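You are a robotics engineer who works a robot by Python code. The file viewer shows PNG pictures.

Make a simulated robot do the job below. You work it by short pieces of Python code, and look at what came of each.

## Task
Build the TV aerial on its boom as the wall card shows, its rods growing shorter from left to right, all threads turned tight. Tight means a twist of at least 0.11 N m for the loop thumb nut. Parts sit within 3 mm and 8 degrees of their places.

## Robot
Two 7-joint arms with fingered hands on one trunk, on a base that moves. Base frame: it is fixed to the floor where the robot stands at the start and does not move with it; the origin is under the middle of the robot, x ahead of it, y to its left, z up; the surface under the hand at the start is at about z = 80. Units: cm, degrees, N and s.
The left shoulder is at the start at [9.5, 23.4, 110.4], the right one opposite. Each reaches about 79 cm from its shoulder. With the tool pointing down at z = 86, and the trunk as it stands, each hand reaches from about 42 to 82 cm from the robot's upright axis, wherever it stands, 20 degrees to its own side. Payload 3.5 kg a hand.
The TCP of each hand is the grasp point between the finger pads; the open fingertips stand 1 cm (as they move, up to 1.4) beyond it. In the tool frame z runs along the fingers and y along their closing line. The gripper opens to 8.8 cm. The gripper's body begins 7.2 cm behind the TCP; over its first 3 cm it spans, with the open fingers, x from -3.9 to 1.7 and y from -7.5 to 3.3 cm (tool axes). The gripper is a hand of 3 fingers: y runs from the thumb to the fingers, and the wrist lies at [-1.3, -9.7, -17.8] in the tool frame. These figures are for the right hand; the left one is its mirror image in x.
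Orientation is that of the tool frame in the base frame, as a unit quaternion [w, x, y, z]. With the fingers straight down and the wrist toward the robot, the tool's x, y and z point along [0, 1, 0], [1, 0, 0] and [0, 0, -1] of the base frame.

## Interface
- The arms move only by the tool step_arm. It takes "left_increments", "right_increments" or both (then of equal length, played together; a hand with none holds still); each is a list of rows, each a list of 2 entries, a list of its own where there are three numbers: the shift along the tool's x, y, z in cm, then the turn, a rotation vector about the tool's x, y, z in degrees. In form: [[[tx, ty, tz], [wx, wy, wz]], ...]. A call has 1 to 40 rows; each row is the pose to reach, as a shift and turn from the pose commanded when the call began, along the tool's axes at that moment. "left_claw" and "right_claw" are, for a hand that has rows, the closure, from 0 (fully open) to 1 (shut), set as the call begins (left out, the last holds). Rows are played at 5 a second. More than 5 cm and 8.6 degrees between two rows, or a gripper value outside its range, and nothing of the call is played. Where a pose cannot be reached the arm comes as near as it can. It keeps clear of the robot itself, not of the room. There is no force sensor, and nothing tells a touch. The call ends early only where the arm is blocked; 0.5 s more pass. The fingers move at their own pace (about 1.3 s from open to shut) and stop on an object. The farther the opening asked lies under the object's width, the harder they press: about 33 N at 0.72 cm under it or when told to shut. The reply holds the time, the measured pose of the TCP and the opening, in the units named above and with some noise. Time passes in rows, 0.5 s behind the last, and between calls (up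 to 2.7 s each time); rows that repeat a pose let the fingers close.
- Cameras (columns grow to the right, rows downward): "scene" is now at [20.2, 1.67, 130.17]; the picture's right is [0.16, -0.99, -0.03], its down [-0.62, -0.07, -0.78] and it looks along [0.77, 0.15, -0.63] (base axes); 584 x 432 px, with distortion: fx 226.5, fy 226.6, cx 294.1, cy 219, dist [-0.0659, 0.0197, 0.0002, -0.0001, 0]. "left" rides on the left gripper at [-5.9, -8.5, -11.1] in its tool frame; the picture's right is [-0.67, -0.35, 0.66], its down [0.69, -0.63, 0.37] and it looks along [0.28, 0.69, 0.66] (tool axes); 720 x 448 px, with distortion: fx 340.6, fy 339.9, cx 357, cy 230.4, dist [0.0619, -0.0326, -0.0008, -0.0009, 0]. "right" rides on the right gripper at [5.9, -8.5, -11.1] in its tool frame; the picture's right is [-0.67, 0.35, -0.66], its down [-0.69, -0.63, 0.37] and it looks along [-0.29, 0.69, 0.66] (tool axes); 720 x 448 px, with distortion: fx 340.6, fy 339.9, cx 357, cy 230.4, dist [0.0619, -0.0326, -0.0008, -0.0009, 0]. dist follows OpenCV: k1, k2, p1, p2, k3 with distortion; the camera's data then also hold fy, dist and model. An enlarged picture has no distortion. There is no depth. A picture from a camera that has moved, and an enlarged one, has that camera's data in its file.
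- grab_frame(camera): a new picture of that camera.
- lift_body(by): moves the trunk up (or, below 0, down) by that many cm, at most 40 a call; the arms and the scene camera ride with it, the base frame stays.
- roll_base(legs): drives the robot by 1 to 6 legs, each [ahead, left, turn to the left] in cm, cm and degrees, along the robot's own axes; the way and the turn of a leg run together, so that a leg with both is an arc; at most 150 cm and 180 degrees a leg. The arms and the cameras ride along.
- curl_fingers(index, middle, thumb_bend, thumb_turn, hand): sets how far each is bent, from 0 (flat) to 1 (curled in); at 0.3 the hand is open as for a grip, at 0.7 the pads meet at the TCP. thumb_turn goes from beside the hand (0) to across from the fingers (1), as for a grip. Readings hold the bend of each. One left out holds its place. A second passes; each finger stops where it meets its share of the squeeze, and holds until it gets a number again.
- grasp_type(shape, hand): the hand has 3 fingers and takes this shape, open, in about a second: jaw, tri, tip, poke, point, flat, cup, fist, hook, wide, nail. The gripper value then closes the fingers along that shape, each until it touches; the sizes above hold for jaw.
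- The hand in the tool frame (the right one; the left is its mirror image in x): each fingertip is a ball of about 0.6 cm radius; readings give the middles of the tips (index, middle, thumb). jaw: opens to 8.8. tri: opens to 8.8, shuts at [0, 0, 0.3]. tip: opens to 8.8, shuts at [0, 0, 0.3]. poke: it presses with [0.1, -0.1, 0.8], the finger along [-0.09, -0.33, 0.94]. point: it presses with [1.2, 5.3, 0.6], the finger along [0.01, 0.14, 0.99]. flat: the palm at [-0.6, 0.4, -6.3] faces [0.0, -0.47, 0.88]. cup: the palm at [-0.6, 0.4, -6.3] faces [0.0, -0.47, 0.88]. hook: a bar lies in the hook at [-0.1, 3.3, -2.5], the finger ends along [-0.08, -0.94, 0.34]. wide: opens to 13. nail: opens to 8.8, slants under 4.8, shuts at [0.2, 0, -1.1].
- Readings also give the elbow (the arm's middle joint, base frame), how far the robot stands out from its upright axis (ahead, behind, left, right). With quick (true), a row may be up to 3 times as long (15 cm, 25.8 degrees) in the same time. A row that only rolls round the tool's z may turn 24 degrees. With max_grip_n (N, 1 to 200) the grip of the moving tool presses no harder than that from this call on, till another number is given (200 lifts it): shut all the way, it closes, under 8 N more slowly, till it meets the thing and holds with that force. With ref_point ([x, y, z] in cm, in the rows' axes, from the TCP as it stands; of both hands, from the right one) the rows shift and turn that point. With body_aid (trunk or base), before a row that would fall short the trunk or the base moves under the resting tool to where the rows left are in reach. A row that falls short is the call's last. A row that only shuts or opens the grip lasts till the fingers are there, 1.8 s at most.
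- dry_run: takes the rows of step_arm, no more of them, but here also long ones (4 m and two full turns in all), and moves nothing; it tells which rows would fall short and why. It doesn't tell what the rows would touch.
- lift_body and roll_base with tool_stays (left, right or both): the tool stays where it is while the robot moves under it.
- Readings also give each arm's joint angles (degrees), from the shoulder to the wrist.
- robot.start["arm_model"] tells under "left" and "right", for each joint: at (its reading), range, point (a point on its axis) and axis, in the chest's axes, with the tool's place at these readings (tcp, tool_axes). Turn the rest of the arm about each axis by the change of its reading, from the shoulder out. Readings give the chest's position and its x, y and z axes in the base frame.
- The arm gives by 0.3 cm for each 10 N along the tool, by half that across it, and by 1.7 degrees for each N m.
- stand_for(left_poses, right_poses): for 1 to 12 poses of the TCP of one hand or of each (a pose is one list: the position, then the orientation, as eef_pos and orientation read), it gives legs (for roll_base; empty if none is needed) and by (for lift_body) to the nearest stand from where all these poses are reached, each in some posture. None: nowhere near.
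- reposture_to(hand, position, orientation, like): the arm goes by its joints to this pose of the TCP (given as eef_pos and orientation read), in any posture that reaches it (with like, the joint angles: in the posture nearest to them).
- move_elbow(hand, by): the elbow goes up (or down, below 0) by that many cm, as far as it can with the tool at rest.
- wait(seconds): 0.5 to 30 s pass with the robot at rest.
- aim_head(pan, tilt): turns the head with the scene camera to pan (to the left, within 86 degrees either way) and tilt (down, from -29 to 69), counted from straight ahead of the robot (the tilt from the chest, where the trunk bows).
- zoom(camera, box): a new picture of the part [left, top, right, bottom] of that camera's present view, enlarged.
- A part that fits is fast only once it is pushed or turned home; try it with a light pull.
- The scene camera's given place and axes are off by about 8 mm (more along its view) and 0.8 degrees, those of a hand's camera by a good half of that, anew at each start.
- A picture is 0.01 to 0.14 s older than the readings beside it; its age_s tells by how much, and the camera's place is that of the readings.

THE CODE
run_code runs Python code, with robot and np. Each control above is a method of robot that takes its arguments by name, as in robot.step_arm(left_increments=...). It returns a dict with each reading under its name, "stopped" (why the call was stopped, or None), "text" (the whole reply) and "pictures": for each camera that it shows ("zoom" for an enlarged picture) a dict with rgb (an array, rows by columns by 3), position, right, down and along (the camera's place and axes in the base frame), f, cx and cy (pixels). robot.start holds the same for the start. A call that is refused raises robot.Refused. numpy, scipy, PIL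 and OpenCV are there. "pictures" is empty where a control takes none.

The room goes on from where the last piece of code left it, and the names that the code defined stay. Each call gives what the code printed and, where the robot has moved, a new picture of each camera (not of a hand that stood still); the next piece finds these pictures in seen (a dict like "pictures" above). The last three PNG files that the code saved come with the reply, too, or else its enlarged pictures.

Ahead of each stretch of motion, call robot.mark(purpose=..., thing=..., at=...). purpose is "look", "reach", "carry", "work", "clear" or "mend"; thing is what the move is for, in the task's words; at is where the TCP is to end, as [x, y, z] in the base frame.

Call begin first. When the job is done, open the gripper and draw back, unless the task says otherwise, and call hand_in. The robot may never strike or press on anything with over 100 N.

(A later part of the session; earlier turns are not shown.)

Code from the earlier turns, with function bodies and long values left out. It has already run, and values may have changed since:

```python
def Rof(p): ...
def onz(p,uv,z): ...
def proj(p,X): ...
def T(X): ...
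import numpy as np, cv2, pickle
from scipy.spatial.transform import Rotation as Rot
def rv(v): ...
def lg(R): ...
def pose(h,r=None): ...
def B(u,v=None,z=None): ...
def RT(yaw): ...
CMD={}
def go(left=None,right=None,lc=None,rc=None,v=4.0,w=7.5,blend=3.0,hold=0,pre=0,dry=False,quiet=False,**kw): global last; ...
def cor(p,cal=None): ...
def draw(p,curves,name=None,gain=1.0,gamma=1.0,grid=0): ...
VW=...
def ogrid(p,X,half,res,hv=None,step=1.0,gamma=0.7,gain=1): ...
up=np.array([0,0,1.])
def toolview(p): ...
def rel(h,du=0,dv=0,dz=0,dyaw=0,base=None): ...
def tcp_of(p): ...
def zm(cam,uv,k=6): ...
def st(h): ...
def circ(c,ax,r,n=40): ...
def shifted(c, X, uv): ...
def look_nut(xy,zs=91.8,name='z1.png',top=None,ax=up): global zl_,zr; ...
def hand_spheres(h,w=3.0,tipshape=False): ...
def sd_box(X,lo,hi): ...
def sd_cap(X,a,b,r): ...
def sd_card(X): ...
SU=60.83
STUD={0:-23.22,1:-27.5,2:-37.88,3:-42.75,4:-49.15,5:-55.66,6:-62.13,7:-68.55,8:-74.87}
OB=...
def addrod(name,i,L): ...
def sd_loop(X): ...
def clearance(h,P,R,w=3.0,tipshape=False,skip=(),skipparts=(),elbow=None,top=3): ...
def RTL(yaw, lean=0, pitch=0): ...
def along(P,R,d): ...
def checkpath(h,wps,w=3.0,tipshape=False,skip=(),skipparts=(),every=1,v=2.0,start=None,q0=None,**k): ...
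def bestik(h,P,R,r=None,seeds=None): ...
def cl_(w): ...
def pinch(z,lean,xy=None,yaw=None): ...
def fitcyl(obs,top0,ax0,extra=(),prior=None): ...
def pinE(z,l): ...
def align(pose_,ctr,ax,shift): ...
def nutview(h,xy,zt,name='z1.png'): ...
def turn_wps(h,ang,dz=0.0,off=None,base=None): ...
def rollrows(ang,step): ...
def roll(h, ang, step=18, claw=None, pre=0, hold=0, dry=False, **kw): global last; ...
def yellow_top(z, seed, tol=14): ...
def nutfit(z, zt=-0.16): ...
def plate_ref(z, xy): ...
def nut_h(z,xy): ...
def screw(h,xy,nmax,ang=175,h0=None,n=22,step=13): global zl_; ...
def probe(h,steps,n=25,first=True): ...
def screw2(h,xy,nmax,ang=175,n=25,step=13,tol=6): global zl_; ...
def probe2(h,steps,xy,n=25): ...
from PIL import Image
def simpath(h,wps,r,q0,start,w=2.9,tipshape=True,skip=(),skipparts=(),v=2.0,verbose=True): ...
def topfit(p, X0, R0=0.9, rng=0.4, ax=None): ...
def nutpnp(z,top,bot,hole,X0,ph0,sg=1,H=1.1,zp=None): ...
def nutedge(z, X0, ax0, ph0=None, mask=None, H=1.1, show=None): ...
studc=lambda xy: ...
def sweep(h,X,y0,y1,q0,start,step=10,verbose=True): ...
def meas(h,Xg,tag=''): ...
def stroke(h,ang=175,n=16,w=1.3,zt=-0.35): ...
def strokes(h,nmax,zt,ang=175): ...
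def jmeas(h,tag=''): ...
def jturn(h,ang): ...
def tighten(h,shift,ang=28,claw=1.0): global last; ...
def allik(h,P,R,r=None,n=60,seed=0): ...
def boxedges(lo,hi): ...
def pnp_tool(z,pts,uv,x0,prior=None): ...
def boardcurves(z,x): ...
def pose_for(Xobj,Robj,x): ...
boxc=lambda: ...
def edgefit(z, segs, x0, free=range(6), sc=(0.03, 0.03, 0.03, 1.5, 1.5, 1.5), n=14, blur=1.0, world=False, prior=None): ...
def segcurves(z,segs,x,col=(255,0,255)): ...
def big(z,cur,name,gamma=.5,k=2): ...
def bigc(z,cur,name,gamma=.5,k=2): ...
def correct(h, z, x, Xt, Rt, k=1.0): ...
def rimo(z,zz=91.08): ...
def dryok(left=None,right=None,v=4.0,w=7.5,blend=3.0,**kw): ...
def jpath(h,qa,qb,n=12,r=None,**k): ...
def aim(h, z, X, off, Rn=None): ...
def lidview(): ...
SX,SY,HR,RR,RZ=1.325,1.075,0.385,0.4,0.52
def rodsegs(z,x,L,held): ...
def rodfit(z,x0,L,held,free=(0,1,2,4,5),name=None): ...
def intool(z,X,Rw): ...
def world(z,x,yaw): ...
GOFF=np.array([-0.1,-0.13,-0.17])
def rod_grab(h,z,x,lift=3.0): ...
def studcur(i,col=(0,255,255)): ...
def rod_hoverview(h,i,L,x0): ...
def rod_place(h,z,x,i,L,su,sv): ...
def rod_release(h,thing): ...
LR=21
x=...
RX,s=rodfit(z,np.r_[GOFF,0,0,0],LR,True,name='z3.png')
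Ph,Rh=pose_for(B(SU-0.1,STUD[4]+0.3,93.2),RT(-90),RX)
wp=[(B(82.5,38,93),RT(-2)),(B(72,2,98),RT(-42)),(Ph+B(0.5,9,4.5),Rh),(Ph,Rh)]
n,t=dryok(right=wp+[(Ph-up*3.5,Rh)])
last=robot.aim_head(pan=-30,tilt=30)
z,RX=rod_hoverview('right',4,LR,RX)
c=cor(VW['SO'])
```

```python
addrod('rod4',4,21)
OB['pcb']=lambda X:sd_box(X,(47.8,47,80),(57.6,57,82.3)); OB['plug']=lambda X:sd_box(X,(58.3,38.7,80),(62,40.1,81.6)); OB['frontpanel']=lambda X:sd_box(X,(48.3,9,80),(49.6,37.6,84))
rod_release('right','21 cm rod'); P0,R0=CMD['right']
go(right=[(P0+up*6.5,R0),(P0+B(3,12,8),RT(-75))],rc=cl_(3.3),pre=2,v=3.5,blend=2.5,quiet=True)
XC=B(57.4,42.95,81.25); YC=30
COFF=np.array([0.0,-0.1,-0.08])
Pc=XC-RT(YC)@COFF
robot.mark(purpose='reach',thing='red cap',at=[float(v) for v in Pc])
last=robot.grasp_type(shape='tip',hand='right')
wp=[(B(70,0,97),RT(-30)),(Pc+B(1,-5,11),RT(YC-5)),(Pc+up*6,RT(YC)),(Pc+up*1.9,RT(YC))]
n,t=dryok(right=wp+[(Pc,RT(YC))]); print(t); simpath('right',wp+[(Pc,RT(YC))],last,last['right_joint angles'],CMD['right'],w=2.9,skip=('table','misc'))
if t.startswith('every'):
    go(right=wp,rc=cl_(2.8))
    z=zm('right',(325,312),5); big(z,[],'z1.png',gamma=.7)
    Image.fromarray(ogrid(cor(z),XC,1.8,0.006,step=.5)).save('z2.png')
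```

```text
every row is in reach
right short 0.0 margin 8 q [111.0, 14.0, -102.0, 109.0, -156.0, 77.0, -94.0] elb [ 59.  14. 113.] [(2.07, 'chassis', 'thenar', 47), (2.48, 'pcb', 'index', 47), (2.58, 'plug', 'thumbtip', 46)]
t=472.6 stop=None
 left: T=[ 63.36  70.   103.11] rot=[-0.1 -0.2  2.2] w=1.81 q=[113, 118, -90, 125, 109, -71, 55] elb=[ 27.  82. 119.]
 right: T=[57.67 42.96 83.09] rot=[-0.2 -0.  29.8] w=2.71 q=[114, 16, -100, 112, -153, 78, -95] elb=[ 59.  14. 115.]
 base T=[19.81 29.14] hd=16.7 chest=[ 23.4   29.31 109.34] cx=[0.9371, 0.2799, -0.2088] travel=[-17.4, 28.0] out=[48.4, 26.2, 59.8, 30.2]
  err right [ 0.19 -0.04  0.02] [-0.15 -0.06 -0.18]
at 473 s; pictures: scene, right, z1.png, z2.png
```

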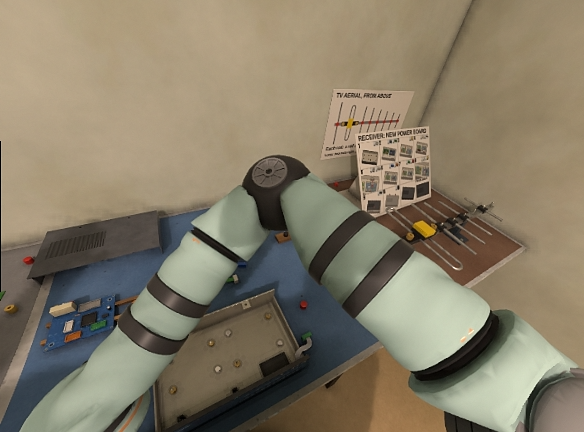

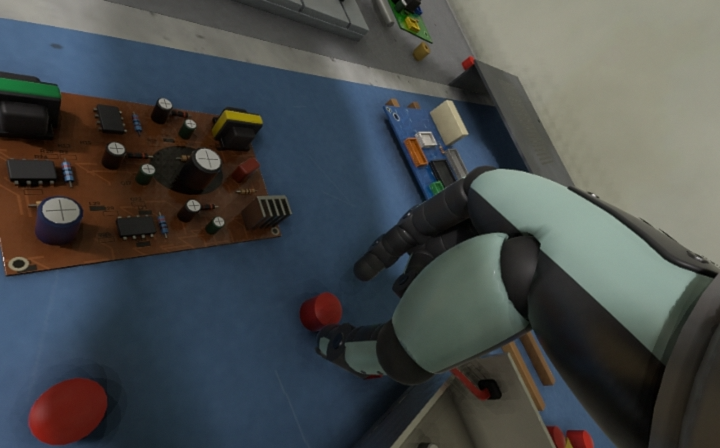

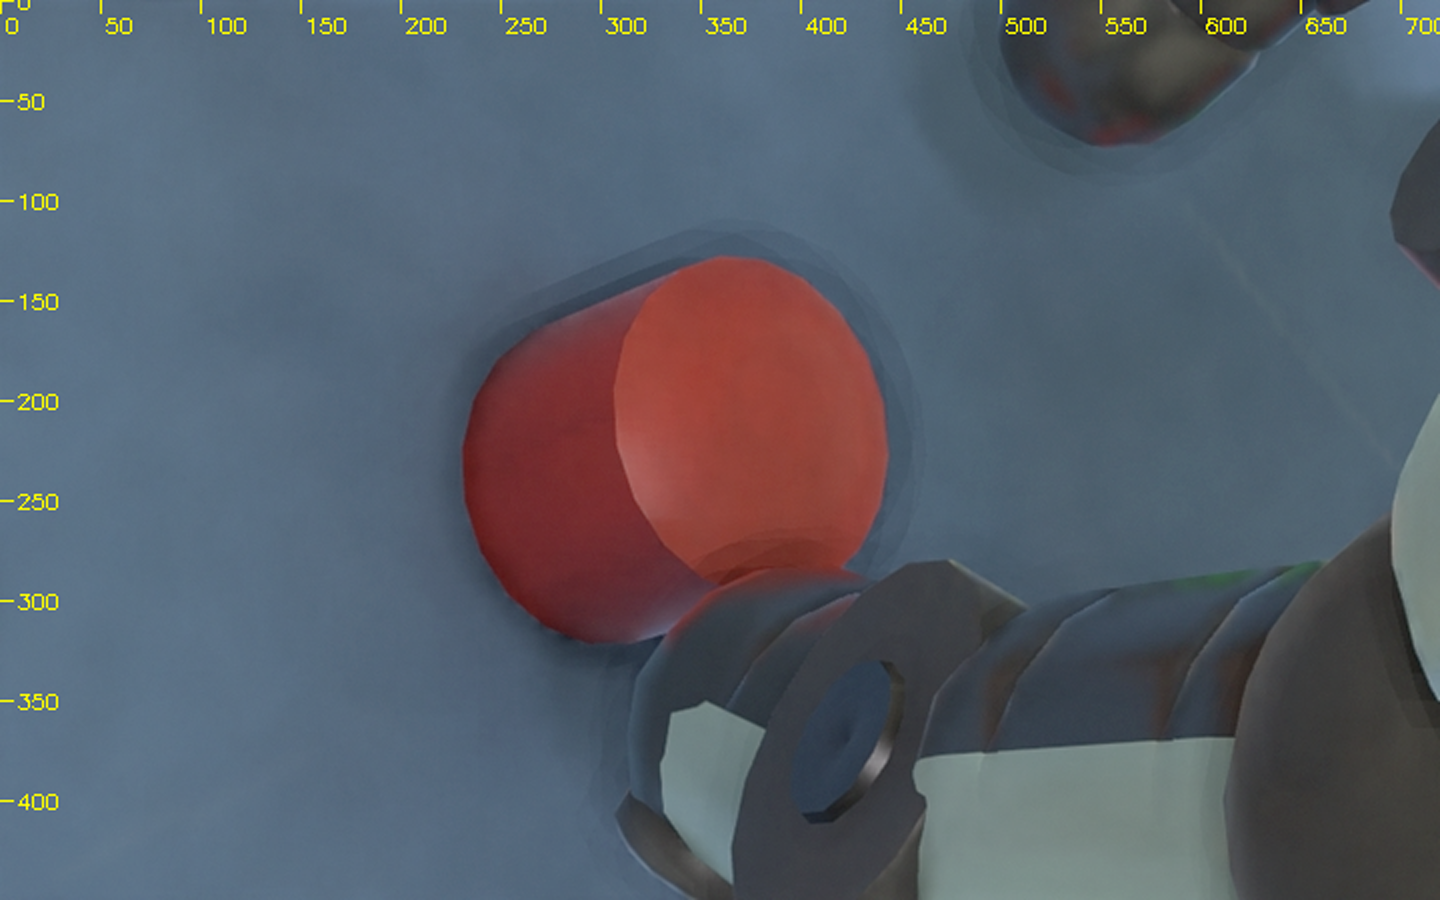

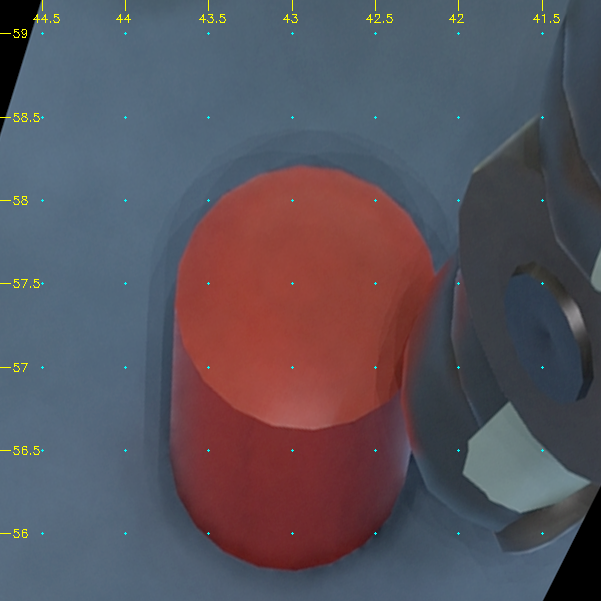

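```python
CR,CHh=0.8,1.25
def capsegs(z,x,H=None):
    H=H or CHh; c=toolview(z); Rm=rv(x[3:]); o=Rm.T@(c['position']-x[:3]); a0=np.arctan2(o[1],o[0]); da=np.arccos(CR/np.hypot(o[0],o[1]))
    ring=lambda a,d:np.c_[CR*np.cos(a),CR*np.sin(a),d+0*a]
    t=ring(np.linspace(0,2*np.pi,25),0); b=ring(a0+np.linspace(-da,da,13),H); tt_=ring(a0+np.array([-da,da]),0)
    S=[(t[i],t[i+1]) for i in range(24)]+[(b[i],b[i+1]) for i in range(12)]+[(tt_[0],b[0]),(tt_[1],b[-1])]
    # drop the segments hidden by the thumb
    im=np.asarray(z['rgb']).astype(float); red=((im[...,0]>1.45*im[...,1])&(im[...,0]>1.45*im[...,2])).astype(np.uint8); red=cv2.dilate(cv2.erode(red,np.ones((7,7))),np.ones((25,25)))
    out=[]
    for s in S:
        uv=np.round(proj(c,x[:3]+np.array([s[0],s[1]])@Rm.T)).astype(int)
        if ((uv>=0).all() and (uv[:,0]<red.shape[1]).all() and (uv[:,1]<red.shape[0]).all() and red[uv[:,1],uv[:,0]].all()): out.append(s)
    return out if len(out)>8 else S
def capfit(z,x0,free=(0,1,2),H=None,name=None):
    c=toolview(z); im=np.asarray(z['rgb']).astype(float); red=(im[...,0]>1.45*im[...,1])&(im[...,0]>1.45*im[...,2])
    x=np.array(x0,float)
    # coarse: best overlap of the cylinder's outline with the red mask
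    def hull(x):
        a=np.linspace(0,2*np.pi,20); p=np.vstack([np.c_[CR*np.cos(a),CR*np.sin(a),d+0*a] for d in (0,H or CHh)]); m=np.zeros(red.shape,np.uint8)
        cv2.fillConvexPoly(m,cv2.convexHull(np.round(proj(c,x[:3]+p@rv(x[3:]).T)).astype(np.int32)),1); return m>0
    for stp in (0.15,0.04):
        x=max((x+[dx,dy,0,0,0,0] for dx in np.arange(-3,4)*stp for dy in np.arange(-3,4)*stp),key=lambda y:(hull(y)&red).sum())
    for rep in range(2): x,s=edgefit(z,capsegs(z,x,H),x,free=free,n=3,blur=1.6,sc=(.03,.03,.03,2,2,2))
    if name: bigc(z,segcurves(z,capsegs(z,x,H),x,(0,255,0)),name,gamma=.7,k=1)
    return x,s
x0=intool(z,XC,z['tcp'][1])
for H in (1.15,1.2,1.25,1.3,1.35):
    x,s=capfit(z,x0,H=H); print(H,x,s,world(z,x,YC)[0])
```

```text
1.15 [ 0.05 -0.19  1.77  0.    0.    0.  ] 8.400315300250407 [57.56 42.9  81.07]
1.2 [ 0.13 -0.3   1.62  0.    0.    0.  ] 8.87532659407912 [57.43 42.91 81.22]
1.25 [ 0.07 -0.22  1.74  0.    0.    0.  ] 9.646993693743612 [57.53 42.9  81.1 ]
1.3 [ 0.02 -0.14  1.84  0.    0.    0.  ] 9.704122846821535 [57.62 42.89 81.  ]
1.35 [-0.04 -0.06  1.96  0.    0.    0.  ] 9.100091367820111 [57.72 42.89 80.88]
at 473 s; pictures: none, as the robot has not moved
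```

```python
CHh=1.27
def avgcam(cam,n=12):
    ps=[robot.grab_frame(camera=cam)['pictures'][cam] for i in range(n)]
    Rm=Rot.from_matrix([Rof(p) for p in ps]).mean().as_matrix(); pos=np.array([p['position'] for p in ps],float)
    return pos.mean(0),Rm,pos.std(0)
_zm1=zm
def zma(cam,uv,k=5):
    z=_zm1(cam,uv,k); pos,Rm,sd=avgcam(cam); z['position']=pos; z['right'],z['down'],z['along']=Rm[:,0],Rm[:,1],Rm[:,2]
    if cam!='scene': z['tcp']=tcp_of(z)
    return z
def erra(h):
    pos,Rm,sd=avgcam(h); P,R=tcp_of(dict(cam=h,position=pos,right=Rm[:,0],down=Rm[:,1],along=Rm[:,2])); return T(P-CMD[h][0]).round(2)
print(avgcam('right')[2],erra('right'),erra('right'))
z=zma('right',(325,312),5); x,s=capfit(z,x0); print(x,world(z,x,YC)[0])
def cap_grab(h,x,lift=2.5,n=10):
    P,R=CMD[h]; d=x[:3]-COFF
    go(**{h:[(P+R@np.array([d[0],d[1],d[2]-1.3]),R),(P+R@d,R)]},v=1.5,blend=0.5,quiet=True)
    go(**{h:[rel(h,dz=lift)],('rc' if h=='right' else 'lc'):cl_(1.1)},pre=3,v=1.5,max_grip_n=n,quiet=True)
    print(last[h+'_fingertips'][::2],last[h+'_gripper_width'])
    z=zma(h,(345,305) if h=='right' else (378,305),5); x,s=capfit(z,np.r_[COFF,0,0,0],free=(0,1,2,3,4),name='z3.png'); print('held',x,round(s,1)); return z,x
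z,CX=cap_grab('right',x)
```

```text
[0. 0. 0.] [ 0.27 -0.04 -0.23] [ 0.27 -0.04 -0.23]
[ 0.05 -0.19  1.78  0.    0.    0.  ] [57.57 42.9  81.06]
[[0.02, 1.13, 0.3], [-0.02, -1.42, 0.19]] 1.44
held [-0.05 -0.18 -0.22  2.22  2.    0.  ] 9.3
at 476 s; pictures: scene, right, z3.png
```

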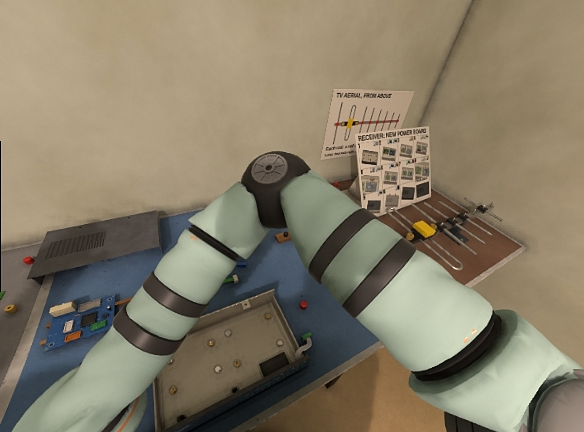

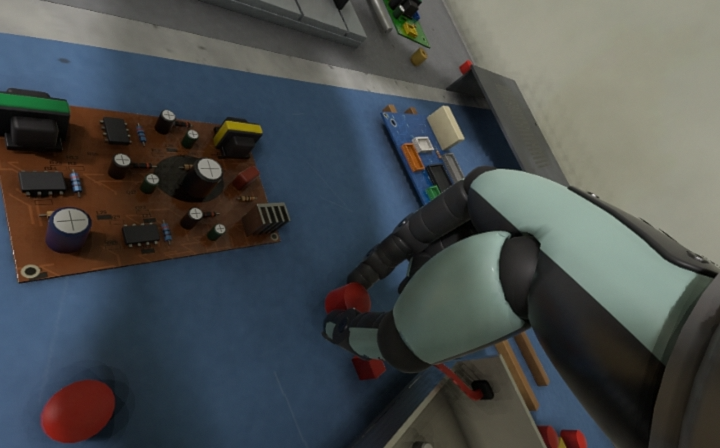

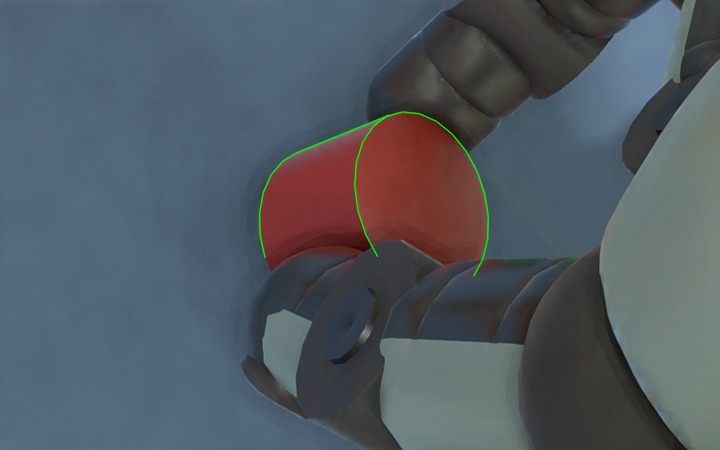

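```python
zma=zm
def cap_hoverview(h,i,x0,yaw):
    z=zm(h,(330,305) if h=='right' else (392,305),3.5); x,s=capfit(z,x0,free=(0,1,2,3,4))
    P,R=z['tcp']; Xb=P+R@(x[:3]+rv(x[3:])@np.array([0,0,CHh])); print('cap',x.round(2),round(s,1),'bottom',T(Xb),'tilt',lg(R@rv(x[3:])@RT(yaw).T).round(1)[:2])
    # the saddle under it
    S0=intool(z,B(SU,STUD[i],89.88),RT(-90)); return z,x,Xb,S0
def saddlefit(z,i,L):
    # saddle top on the boom, fitted in the picture; x, y free, depth from the hole's and face's size
    S0=intool(z,B(SU,STUD[i],89.88),RT(-90)); s_=1 if z['cam']=='right' else -1
    def segs(x):
        S=rodsegs(z,x,L,True)[:2]; a=np.linspace(0,2*np.pi,13); h=np.c_[HR*np.cos(a),HR*np.sin(a),0*a]
        c=toolview(z); o=rv(x[3:]).T@(c['position']-x[:3]); S+=[(h[k],h[k+1]) for k in range(12) if (h[k]+h[k+1])[:2]@o[:2]>0]
        S+=[((s_*SX,SY,0),(s_*SX,-SY,0)),((SX,-SY,0),(-SX*0.3,-SY,0)),((s_*SX,SY,0),(s_*0.9,SY,0))]
        return S
    best=None
    for dx in (-.15,0,.15):
        for dy in (-.15,0,.15):
            x=S0+[dx,dy,0,0,0,0]; x,s=edgefit(z,segs(x),x,free=[0,1],sc=(.06,.06,.03,1,1,1.5),blur=1.8,n=8)
            if best is None or s>best[1]: best=(x,s)
    return best[0],best[1],segs(best[0])
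def cap_carry(h,i,x,yaw,via,comp_=(-0.08,0.15)):
    Ph,Rh=pose_for(B(SU+comp_[0],STUD[i]+comp_[1],92.75),RT(yaw),np.r_[x[:3],x[3:5]*0.7,0])
    robot.mark(purpose='carry',thing='red cap',at=[float(v) for v in Ph-up*1.6])
    wp=via+[(Ph+B(0,4,3.3),Rh),(Ph,Rh)]
    n,t=dryok(**{h:wp+[(Ph-up*2.5,Rh)]}); print(t)
    if not t.startswith('every'): return False
    go(**{h:wp},quiet=True); return True
def cap_look(h,i,L,x0,yaw):
    z,x,Xb,S0=cap_hoverview(h,i,x0,yaw); xs,s,sg=saddlefit(z,i,L); P,R=z['tcp']; Xs=P+R@xs[:3]; print('stud',T(Xs),round(s,1),'offset',T(Xs-Xb).round(2),'err',T(P-CMD[h][0]))
    bigc(z,segcurves(z,capsegs(z,x),x,(0,255,0))+segcurves(z,sg,xs)+[(np.array([Xs,Xs+up*1.02]),(0,255,255)),(circ(Xs+up*1.02,up,0.15),(0,255,255))],'z1.png',k=1.5)
    return z,x,Xb,Xs
YP=-80
if cap_carry('right',4,CX,YP,[(B(58,42,94),RT(25)),(B(68,2,97.5),RT(-35))]):
    z,CX,Xb,Xs=cap_look('right',4,21,CX,YP)
```

```text
every row is in reach
cap [-0.04 -0.11 -0.21  6.91  1.67  0.  ] 9.4 bottom [ 60.92 -48.9   91.77] tilt [4.8 1.9]
stud [ 60.97 -49.12  89.88] 5.5 offset [ 0.05 -0.22 -1.89] err [0.17 0.06 0.29]
at 483 s; pictures: scene, right, z1.png
```

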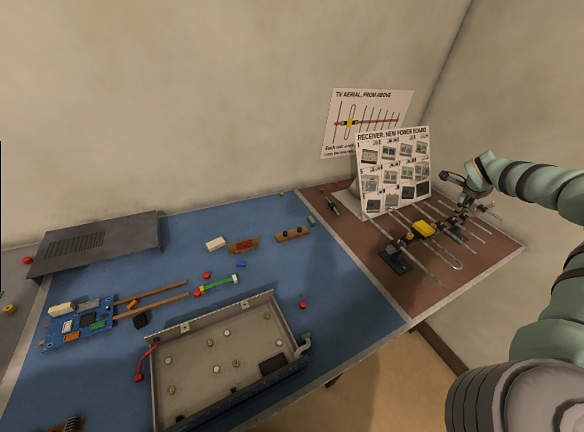

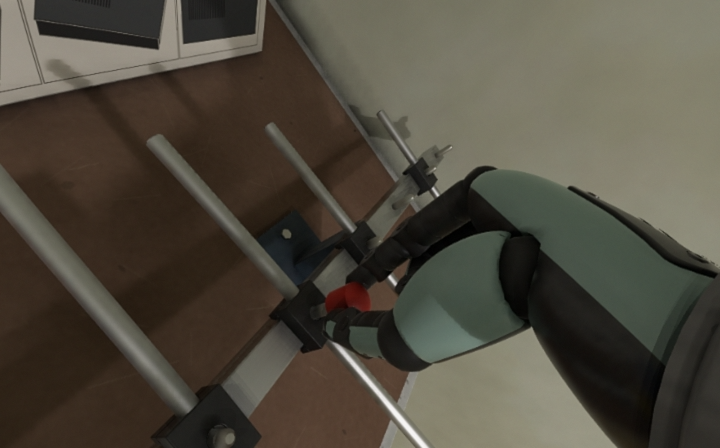

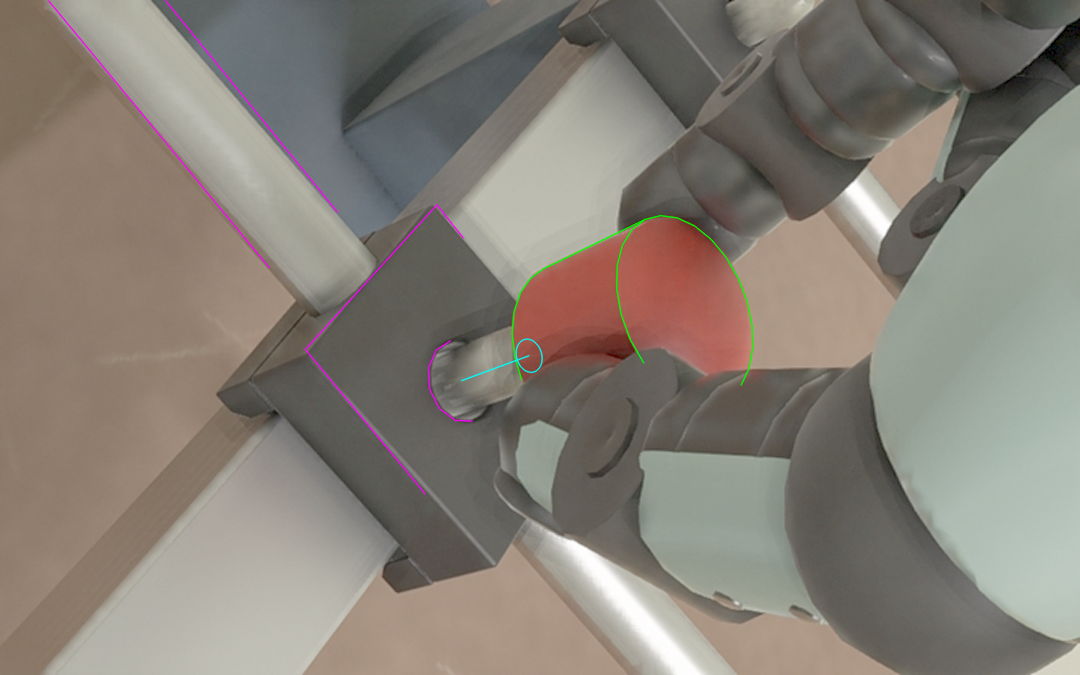

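```python
def saddlefit(z,i,L):
    S0=intool(z,B(SU,STUD[i],89.88),RT(-90)); s_=1 if z['cam']=='right' else -1
    def segs(x):
        S=rodsegs(z,x,L,True)[:2]; a=np.linspace(0,2*np.pi,13); h=np.c_[HR*np.cos(a),HR*np.sin(a),0*a]
        c=toolview(z); o=rv(x[3:]).T@(c['position']-x[:3]); S+=[(h[k],h[k+1]) for k in range(12) if (h[k]+h[k+1])[:2]@o[:2]>0]
        e=0.03
        S+=[((s_*(SX-e),SY,0),(s_*(SX-e),-SY,0)),((SX,-SY+e,0),(-SX,-SY+e,0)),((s_*SX,SY,0),(s_*0.6,SY,0)),((-s_*SX,-SY,0),(-s_*SX,-SY+0.5,0)),((-s_*SX,-SY,0),(-s_*SX,-SY,1.0)),((s_*SX,-SY,1.6),(s_*SX,0.0,1.6))]
        return S
    best=None
    for dx in (-.15,0,.15):
        for dy in (-.15,0,.15):
            x=S0+[dx,dy,0,0,0,0]; x,s=edgefit(z,segs(x),x,free=[0,1],sc=(.06,.06,.03,1,1,1.5),blur=1.8,n=8)
            if best is None or s>best[1]: best=(x,s)
    c=toolview(z); d=best[0][:3]-c['position']; d/=d[2]; out=[]
    for dz in np.arange(-.4,.41,.1):
        x=best[0].copy(); x[:3]+=d*dz; x,s=edgefit(z,segs(x),x,free=[0,1,5],sc=(.02,.02,.03,1,1,.7),blur=1.0,n=10); out.append((s,dz,x))
    ss=np.array([o[0] for o in out]); w=np.exp((ss-ss.max())/0.15-0.5*(np.arange(-.4,.41,.1)/0.15)**2); w/=w.sum()
    print('  depth scores',ss.round(1),'dz',round(float(w@np.arange(-.4,.41,.1)),2))
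    x=sum(wi*o[2] for wi,o in zip(w,out)); return x,ss.max(),segs(x)
z,CX,Xb,Xs=cap_look('right',4,21,CX,YP)
```

```text
cap [-0.07 -0.06 -0.15  6.77  1.61  0.  ] 9.1 bottom [ 60.9  -48.96  91.71] tilt [4.6 1.9]
  depth scores [6.8 7.2 7.8 8.6 9.1 8.9 8.3 7.6 6.9] dz 0.02
stud [ 60.95 -49.16  89.86] 9.1 offset [ 0.05 -0.2  -1.85] err [0.17 0.06 0.29]
at 483 s; pictures: z1.png
```

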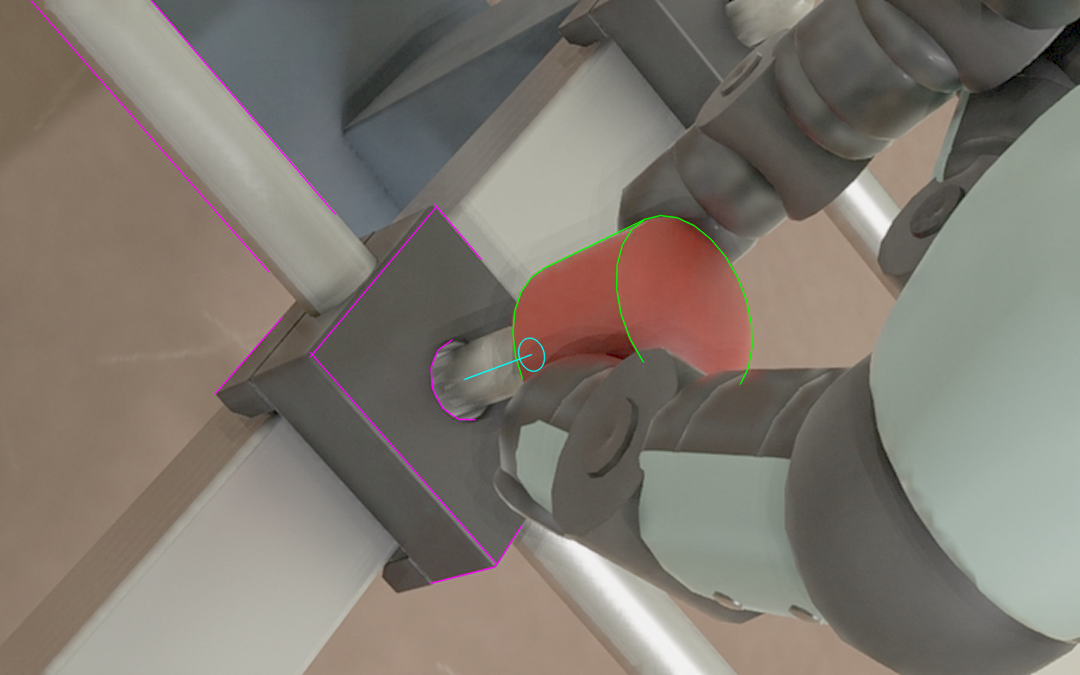

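```python
def cap_on(h,z,x,Xb,Xs,yaw,zb=0.5):
    P,R=z['tcp']; ax=R@rv(x[3:])@np.array([0,0,-1.]); k=np.cross(ax,up); dR=rv(np.degrees(k)*0.75)
    Pc,Rc=CMD[h]; b=x[:3]+rv(x[3:])@np.array([0,0,CHh]); Rn=dR@Rc
    Pn=Pc+Rc@b+(Xs+up*zb-Xb)-Rn@b
    go(**{h:[(Pn+up*(1.3-zb),Rn),(Pn,Rn)]},v=0.6,blend=0.2,quiet=True)
def cap_state(h,i,x0,yaw,name='z1.png'):
    z=zm(h,(330,305) if h=='right' else (392,305),3.5); x,s=capfit(z,x0,free=(0,1,2,3,4)); P,R=z['tcp']
    Xb=P+R@(x[:3]+rv(x[3:])@np.array([0,0,CHh])); print('cap',x.round(2),round(s,1),'bottom',T(Xb),'tilt',lg(R@rv(x[3:])@RT(yaw).T).round(1)[:2],'err',T(P-CMD[h][0]),T(pose(h)[0]-CMD[h][0]),last[h+'_fingertips'][::2],last[h+'_gripper_width'])
    sp=dict(robot.grab_frame(camera='scene')['pictures']['scene'],cam='scene'); uv=proj(cor(sp),B(SU,STUD[i],90.3))
    zs=zm('scene',uv,16) if 20<uv[0]<564 and 15<uv[1]<417 else None
    im=draw(z,[],gamma=.5)[:432,100:620]
    if zs is not None: im=np.hstack([im,draw(zs,[],gamma=.6)[:432,80:500]])
    if name: Image.fromarray(im).save(name)
    return x,im
cap_on('right',z,CX,Xb,Xs,YP); CX,im=cap_state('right',4,CX,YP)
```

```text
cap [-0.08 -0.09 -0.11  5.1   0.71  0.  ] 9.1 bottom [ 60.85 -49.24  90.23] tilt [-0.7  0.6] err [ 0.1  -0.01  0.21] [ 0.01 -0.01  0.28] [[0.02, 1.06, 0.32], [0.02, -1.44, 0.37]] 0.77
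at 484 s; pictures: scene, right, z1.png
```

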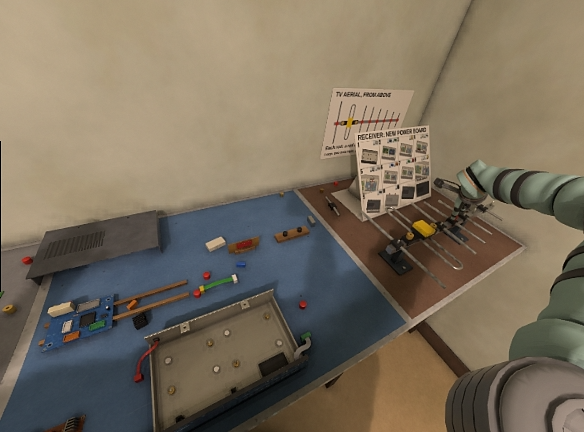

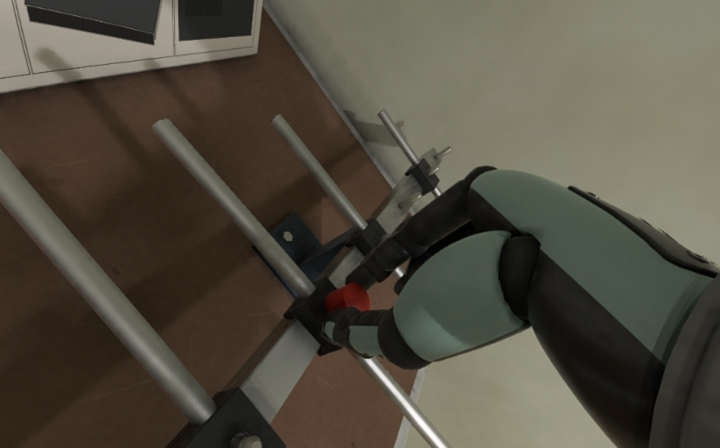

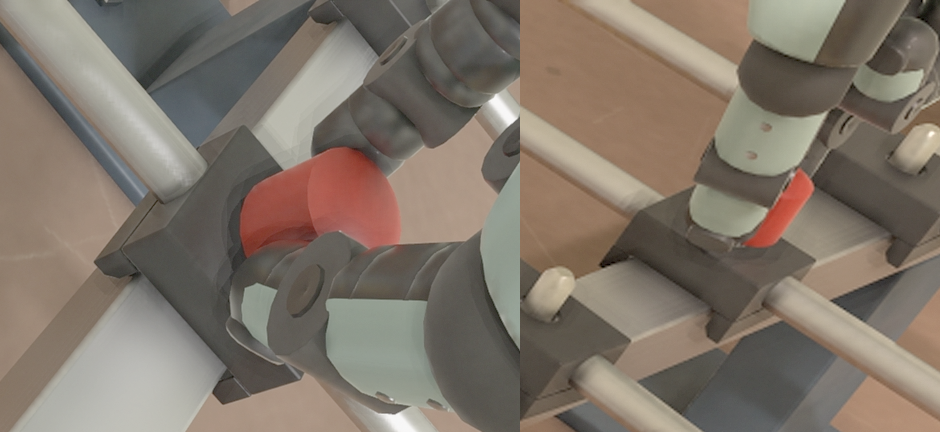

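```python
robot.mark(purpose='work',thing='red cap',at=[float(v) for v in CMD['right'][0]-up*1.1])
go(right=[rel('right',dz=-1.1)],v=0.5,max_grip_n=20,quiet=True); x1,a=cap_state('right',4,CX,YP)
Image.fromarray(np.vstack([im,a])).save('z1.png')
```

```text
cap [-0.11  0.09 -0.57  6.25  0.79  0.  ] 9.0 bottom [ 60.75 -49.09  89.92] tilt [0.4 0.9] err [-0.01  0.25  0.51] [-0.04  0.17  0.75] [[0.02, 1.06, 0.32], [-0.04, -1.28, 0.2]] 0.82
at 485 s; pictures: scene, right, z1.png
```

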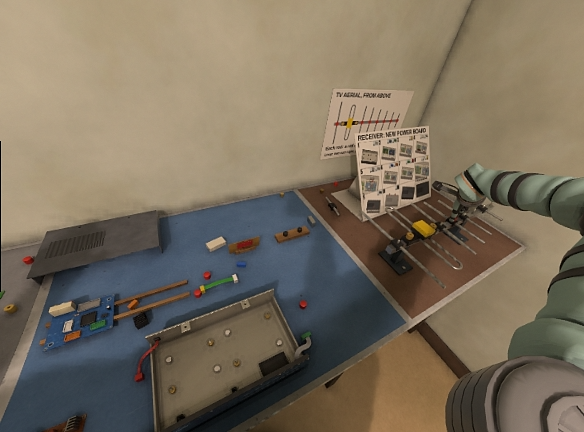

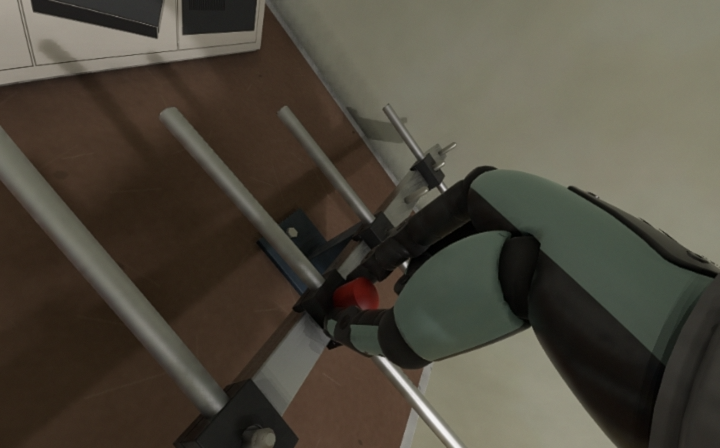

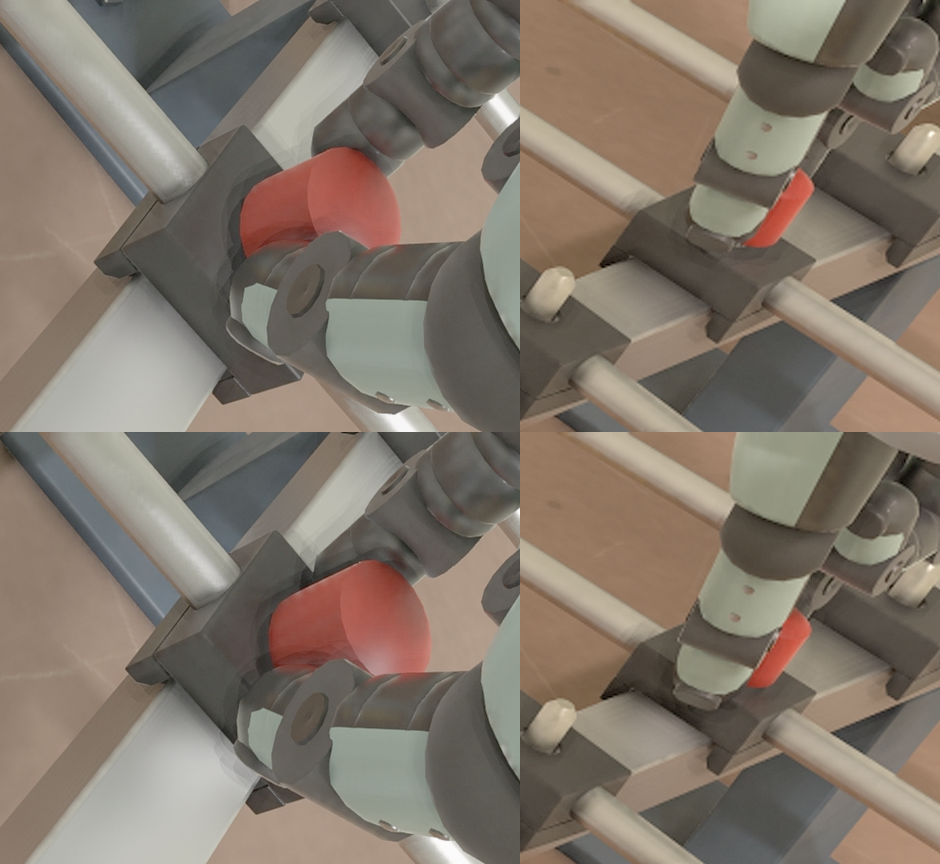

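```python
go(right=[rel('right',dz=0.95)],v=0.5,quiet=True); x1,b=cap_state('right',4,x1,YP)
Image.fromarray(np.vstack([a,b])).save('z1.png')
```

```text
cap [-0.04 -0.01 -0.46  8.64 -2.34  0.  ] 8.1 bottom [ 60.87 -49.14  90.49] tilt [1.4 4.9] err [0.14 0.06 0.26] [0.01 0.05 0.37] [[0.02, 1.06, 0.32], [0.02, -1.42, 0.34]] 0.77
at 486 s; pictures: scene, right, z1.png
```

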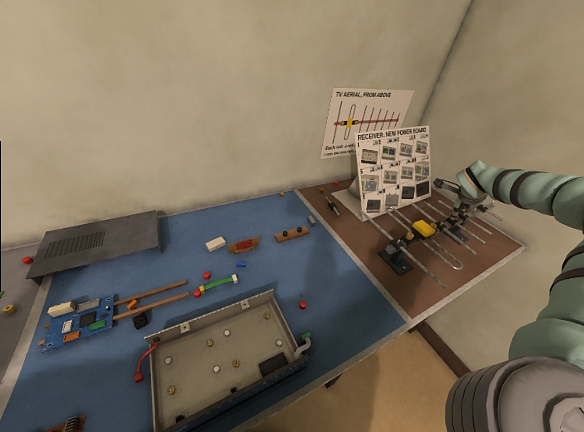

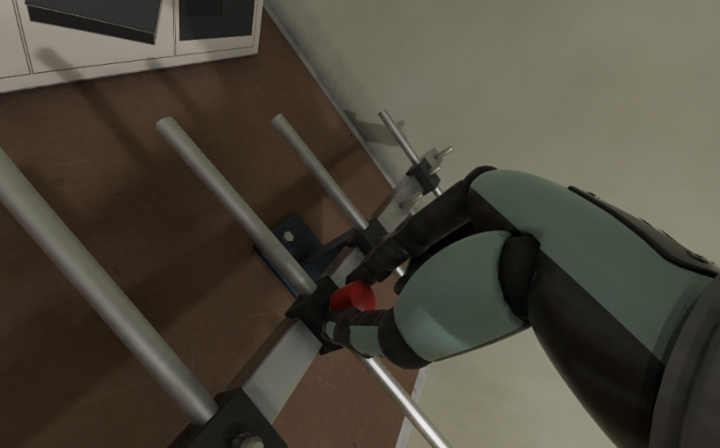

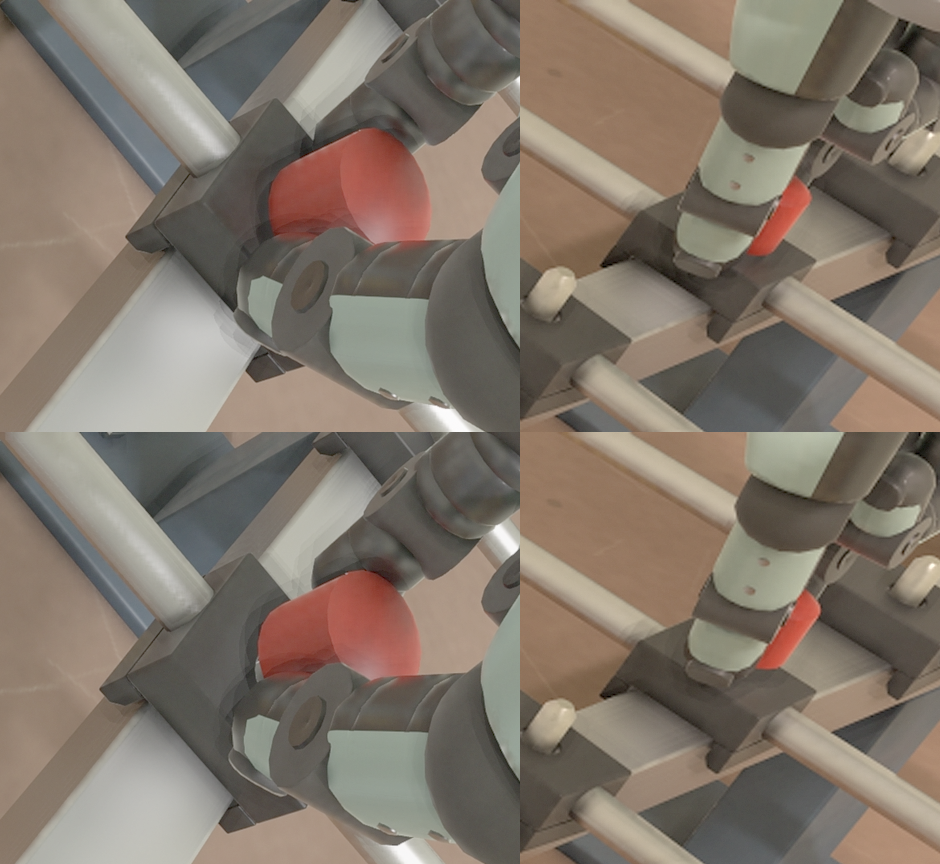

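```python
robot.mark(purpose='work',thing='red cap',at=[float(v) for v in B(SU,STUD[4],91.8)])
go(right=[rel('right',dz=-0.55)],v=0.6,quiet=True)
Pc,Rc=CMD['right']; Rv=RT(YP); ctr=Pc+Rc@np.array([-0.05,-0.05,0.3])
Pt=np.r_[ctr[:2],92.55]-Rv@np.array([0,-0.05,0])
go(right=[(Pc+up*0.3,Rc),(Pt,Rv)],rc=cl_(2.4),pre=1,v=1.2,blend=0.1,max_grip_n=200,quiet=True)
x1,a=cap_state('right',4,np.array([0,0,1.6,0,0,0.]),YP)
z=zm('right',(325,312),6); big(z,[],'z2.png',gamma=.5)
```

```text
cap [ 0.07 -0.1   1.48  0.57  0.44  0.  ] 10.0 bottom [ 60.89 -49.16  90.12] tilt [ 0.7 -0.3] err [0.   0.07 0.32] [-0.1   0.09  0.35] [[0.03, 1.81, 0.49], [-0.01, -1.89, 0.24]] 2.44
at 489 s; pictures: scene, right, z1.png, z2.png
```

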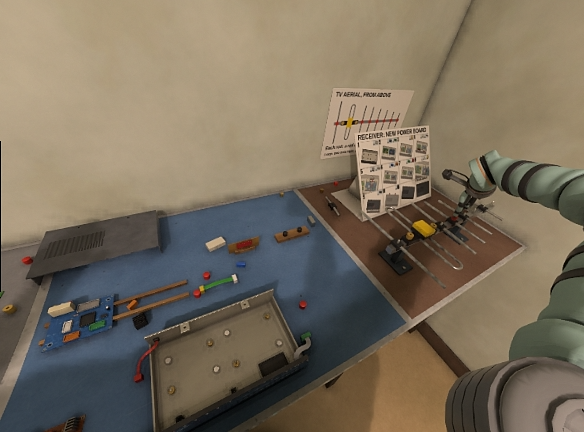

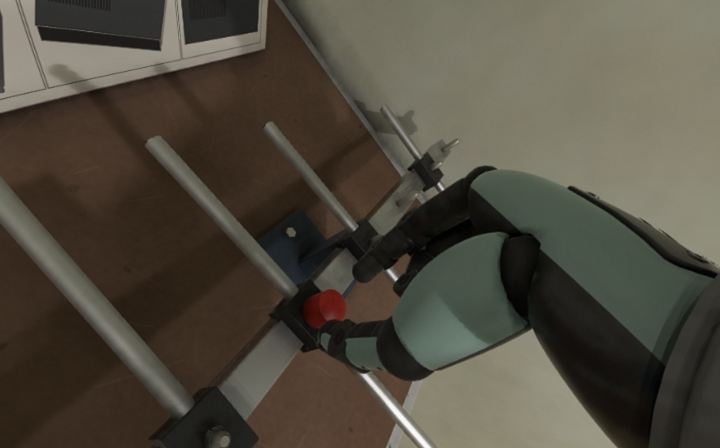

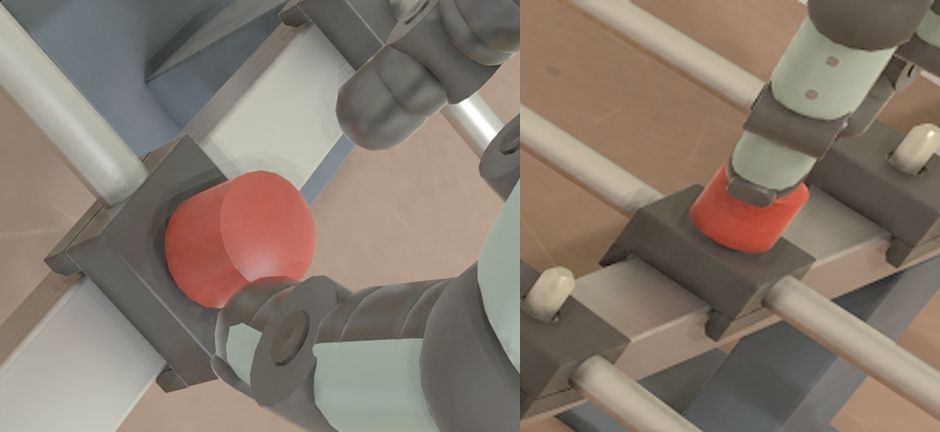

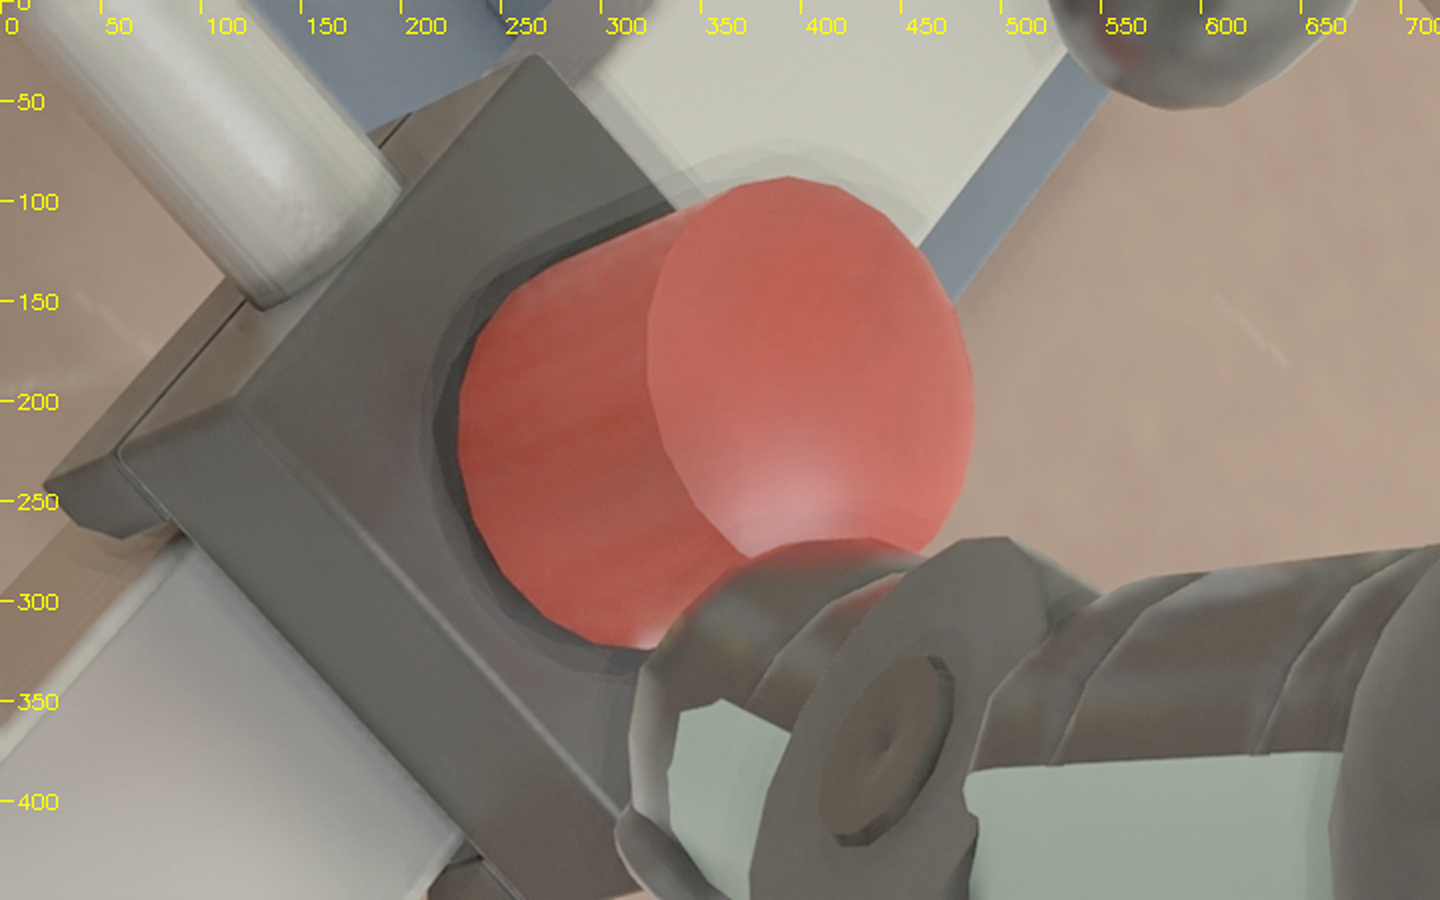

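```python
P,R=CMD['right']
go(right=[(P+R@np.array([0.06,-0.05,1.55]),R)],rc=1.0,pre=2,v=0.5,max_grip_n=20,quiet=True)
x2,b=cap_state('right',4,x1+[-0.06,0.05,-0.7,0,0,0],YP)
Image.fromarray(np.vstack([a,b])).save('z1.png')
```

```text
cap [-0.1   0.05  0.6   2.04  0.7   0.  ] 9.9 bottom [ 60.85 -49.2   89.85] tilt [ 1.9 -0.2] err [0.06 0.12 0.72] [-0.02  0.21  0.75] [[0.32, -1.02, -0.28], [-0.49, 0.9, -0.21]] 0.02
at 492 s; pictures: scene, right, z1.png
```

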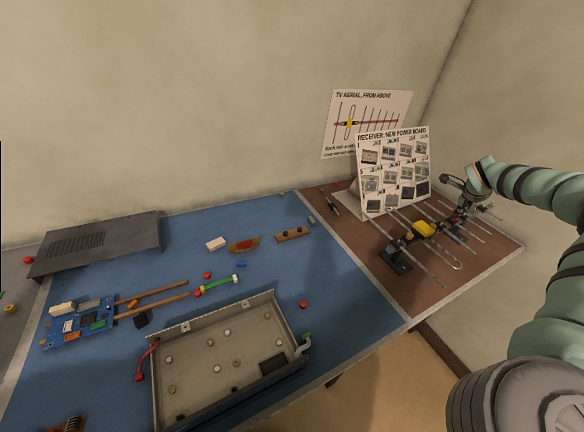

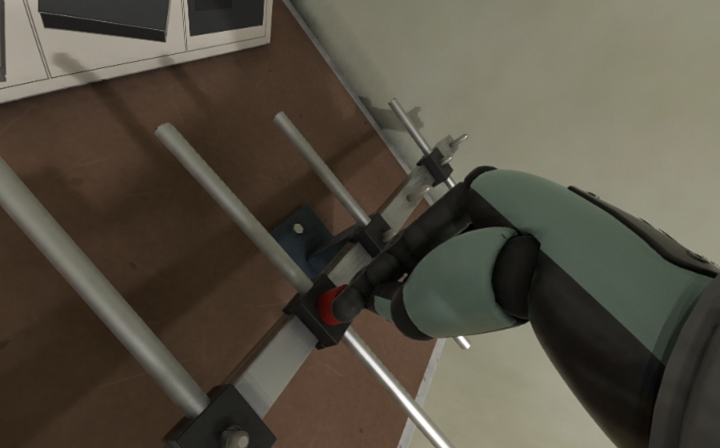

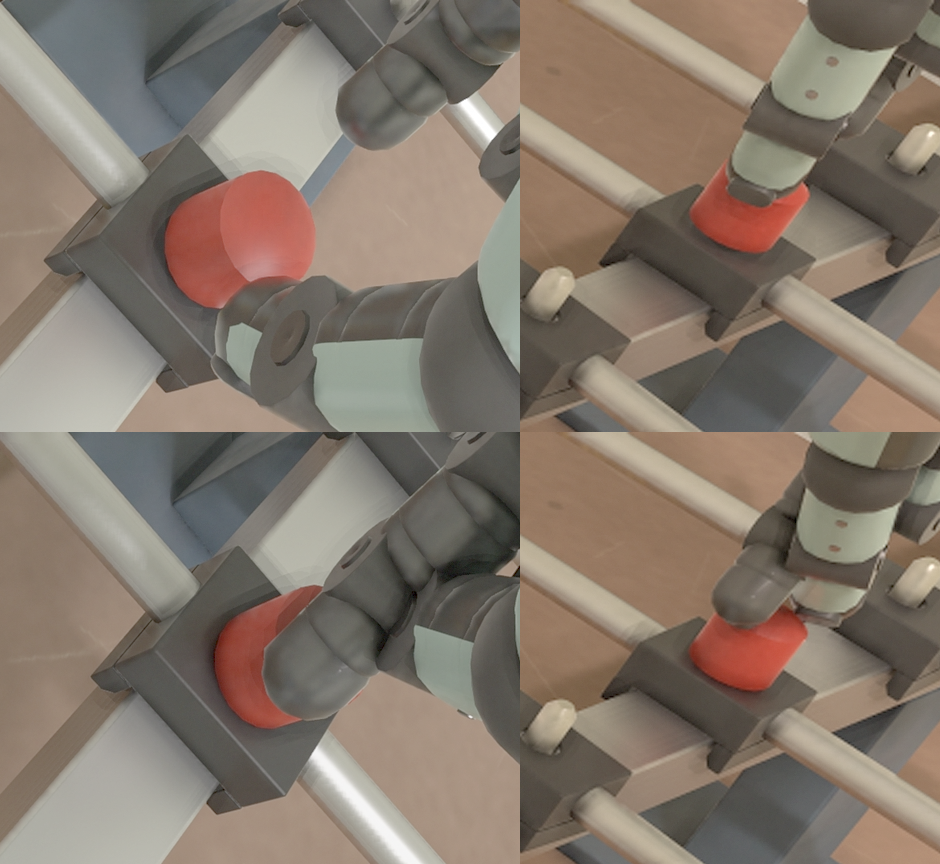

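```python
go(right=[rel('right',dz=1.5)],v=1.0,quiet=True)
go(right=[rel('right',dz=0.05)],rc=cl_(2.5),max_grip_n=200,hold=1,quiet=True)
x3,c_=cap_state('right',4,x1+[-0.06,0.05,0.15,0,0,0],YP)
Image.fromarray(np.vstack([a,c_])).save('z1.png')
```

```text
cap [-0.12 -0.03  1.54  0.17  0.49  0.  ] 8.7 bottom [ 60.81 -49.12  89.86] tilt [ 0.3 -0.5] err [0.05 0.16 0.13] [0.02 0.04 0.28] [[-0.02, 1.84, 0.31], [-0.03, -1.87, 0.27]] 2.45
at 495 s; pictures: scene, right, z1.png
```

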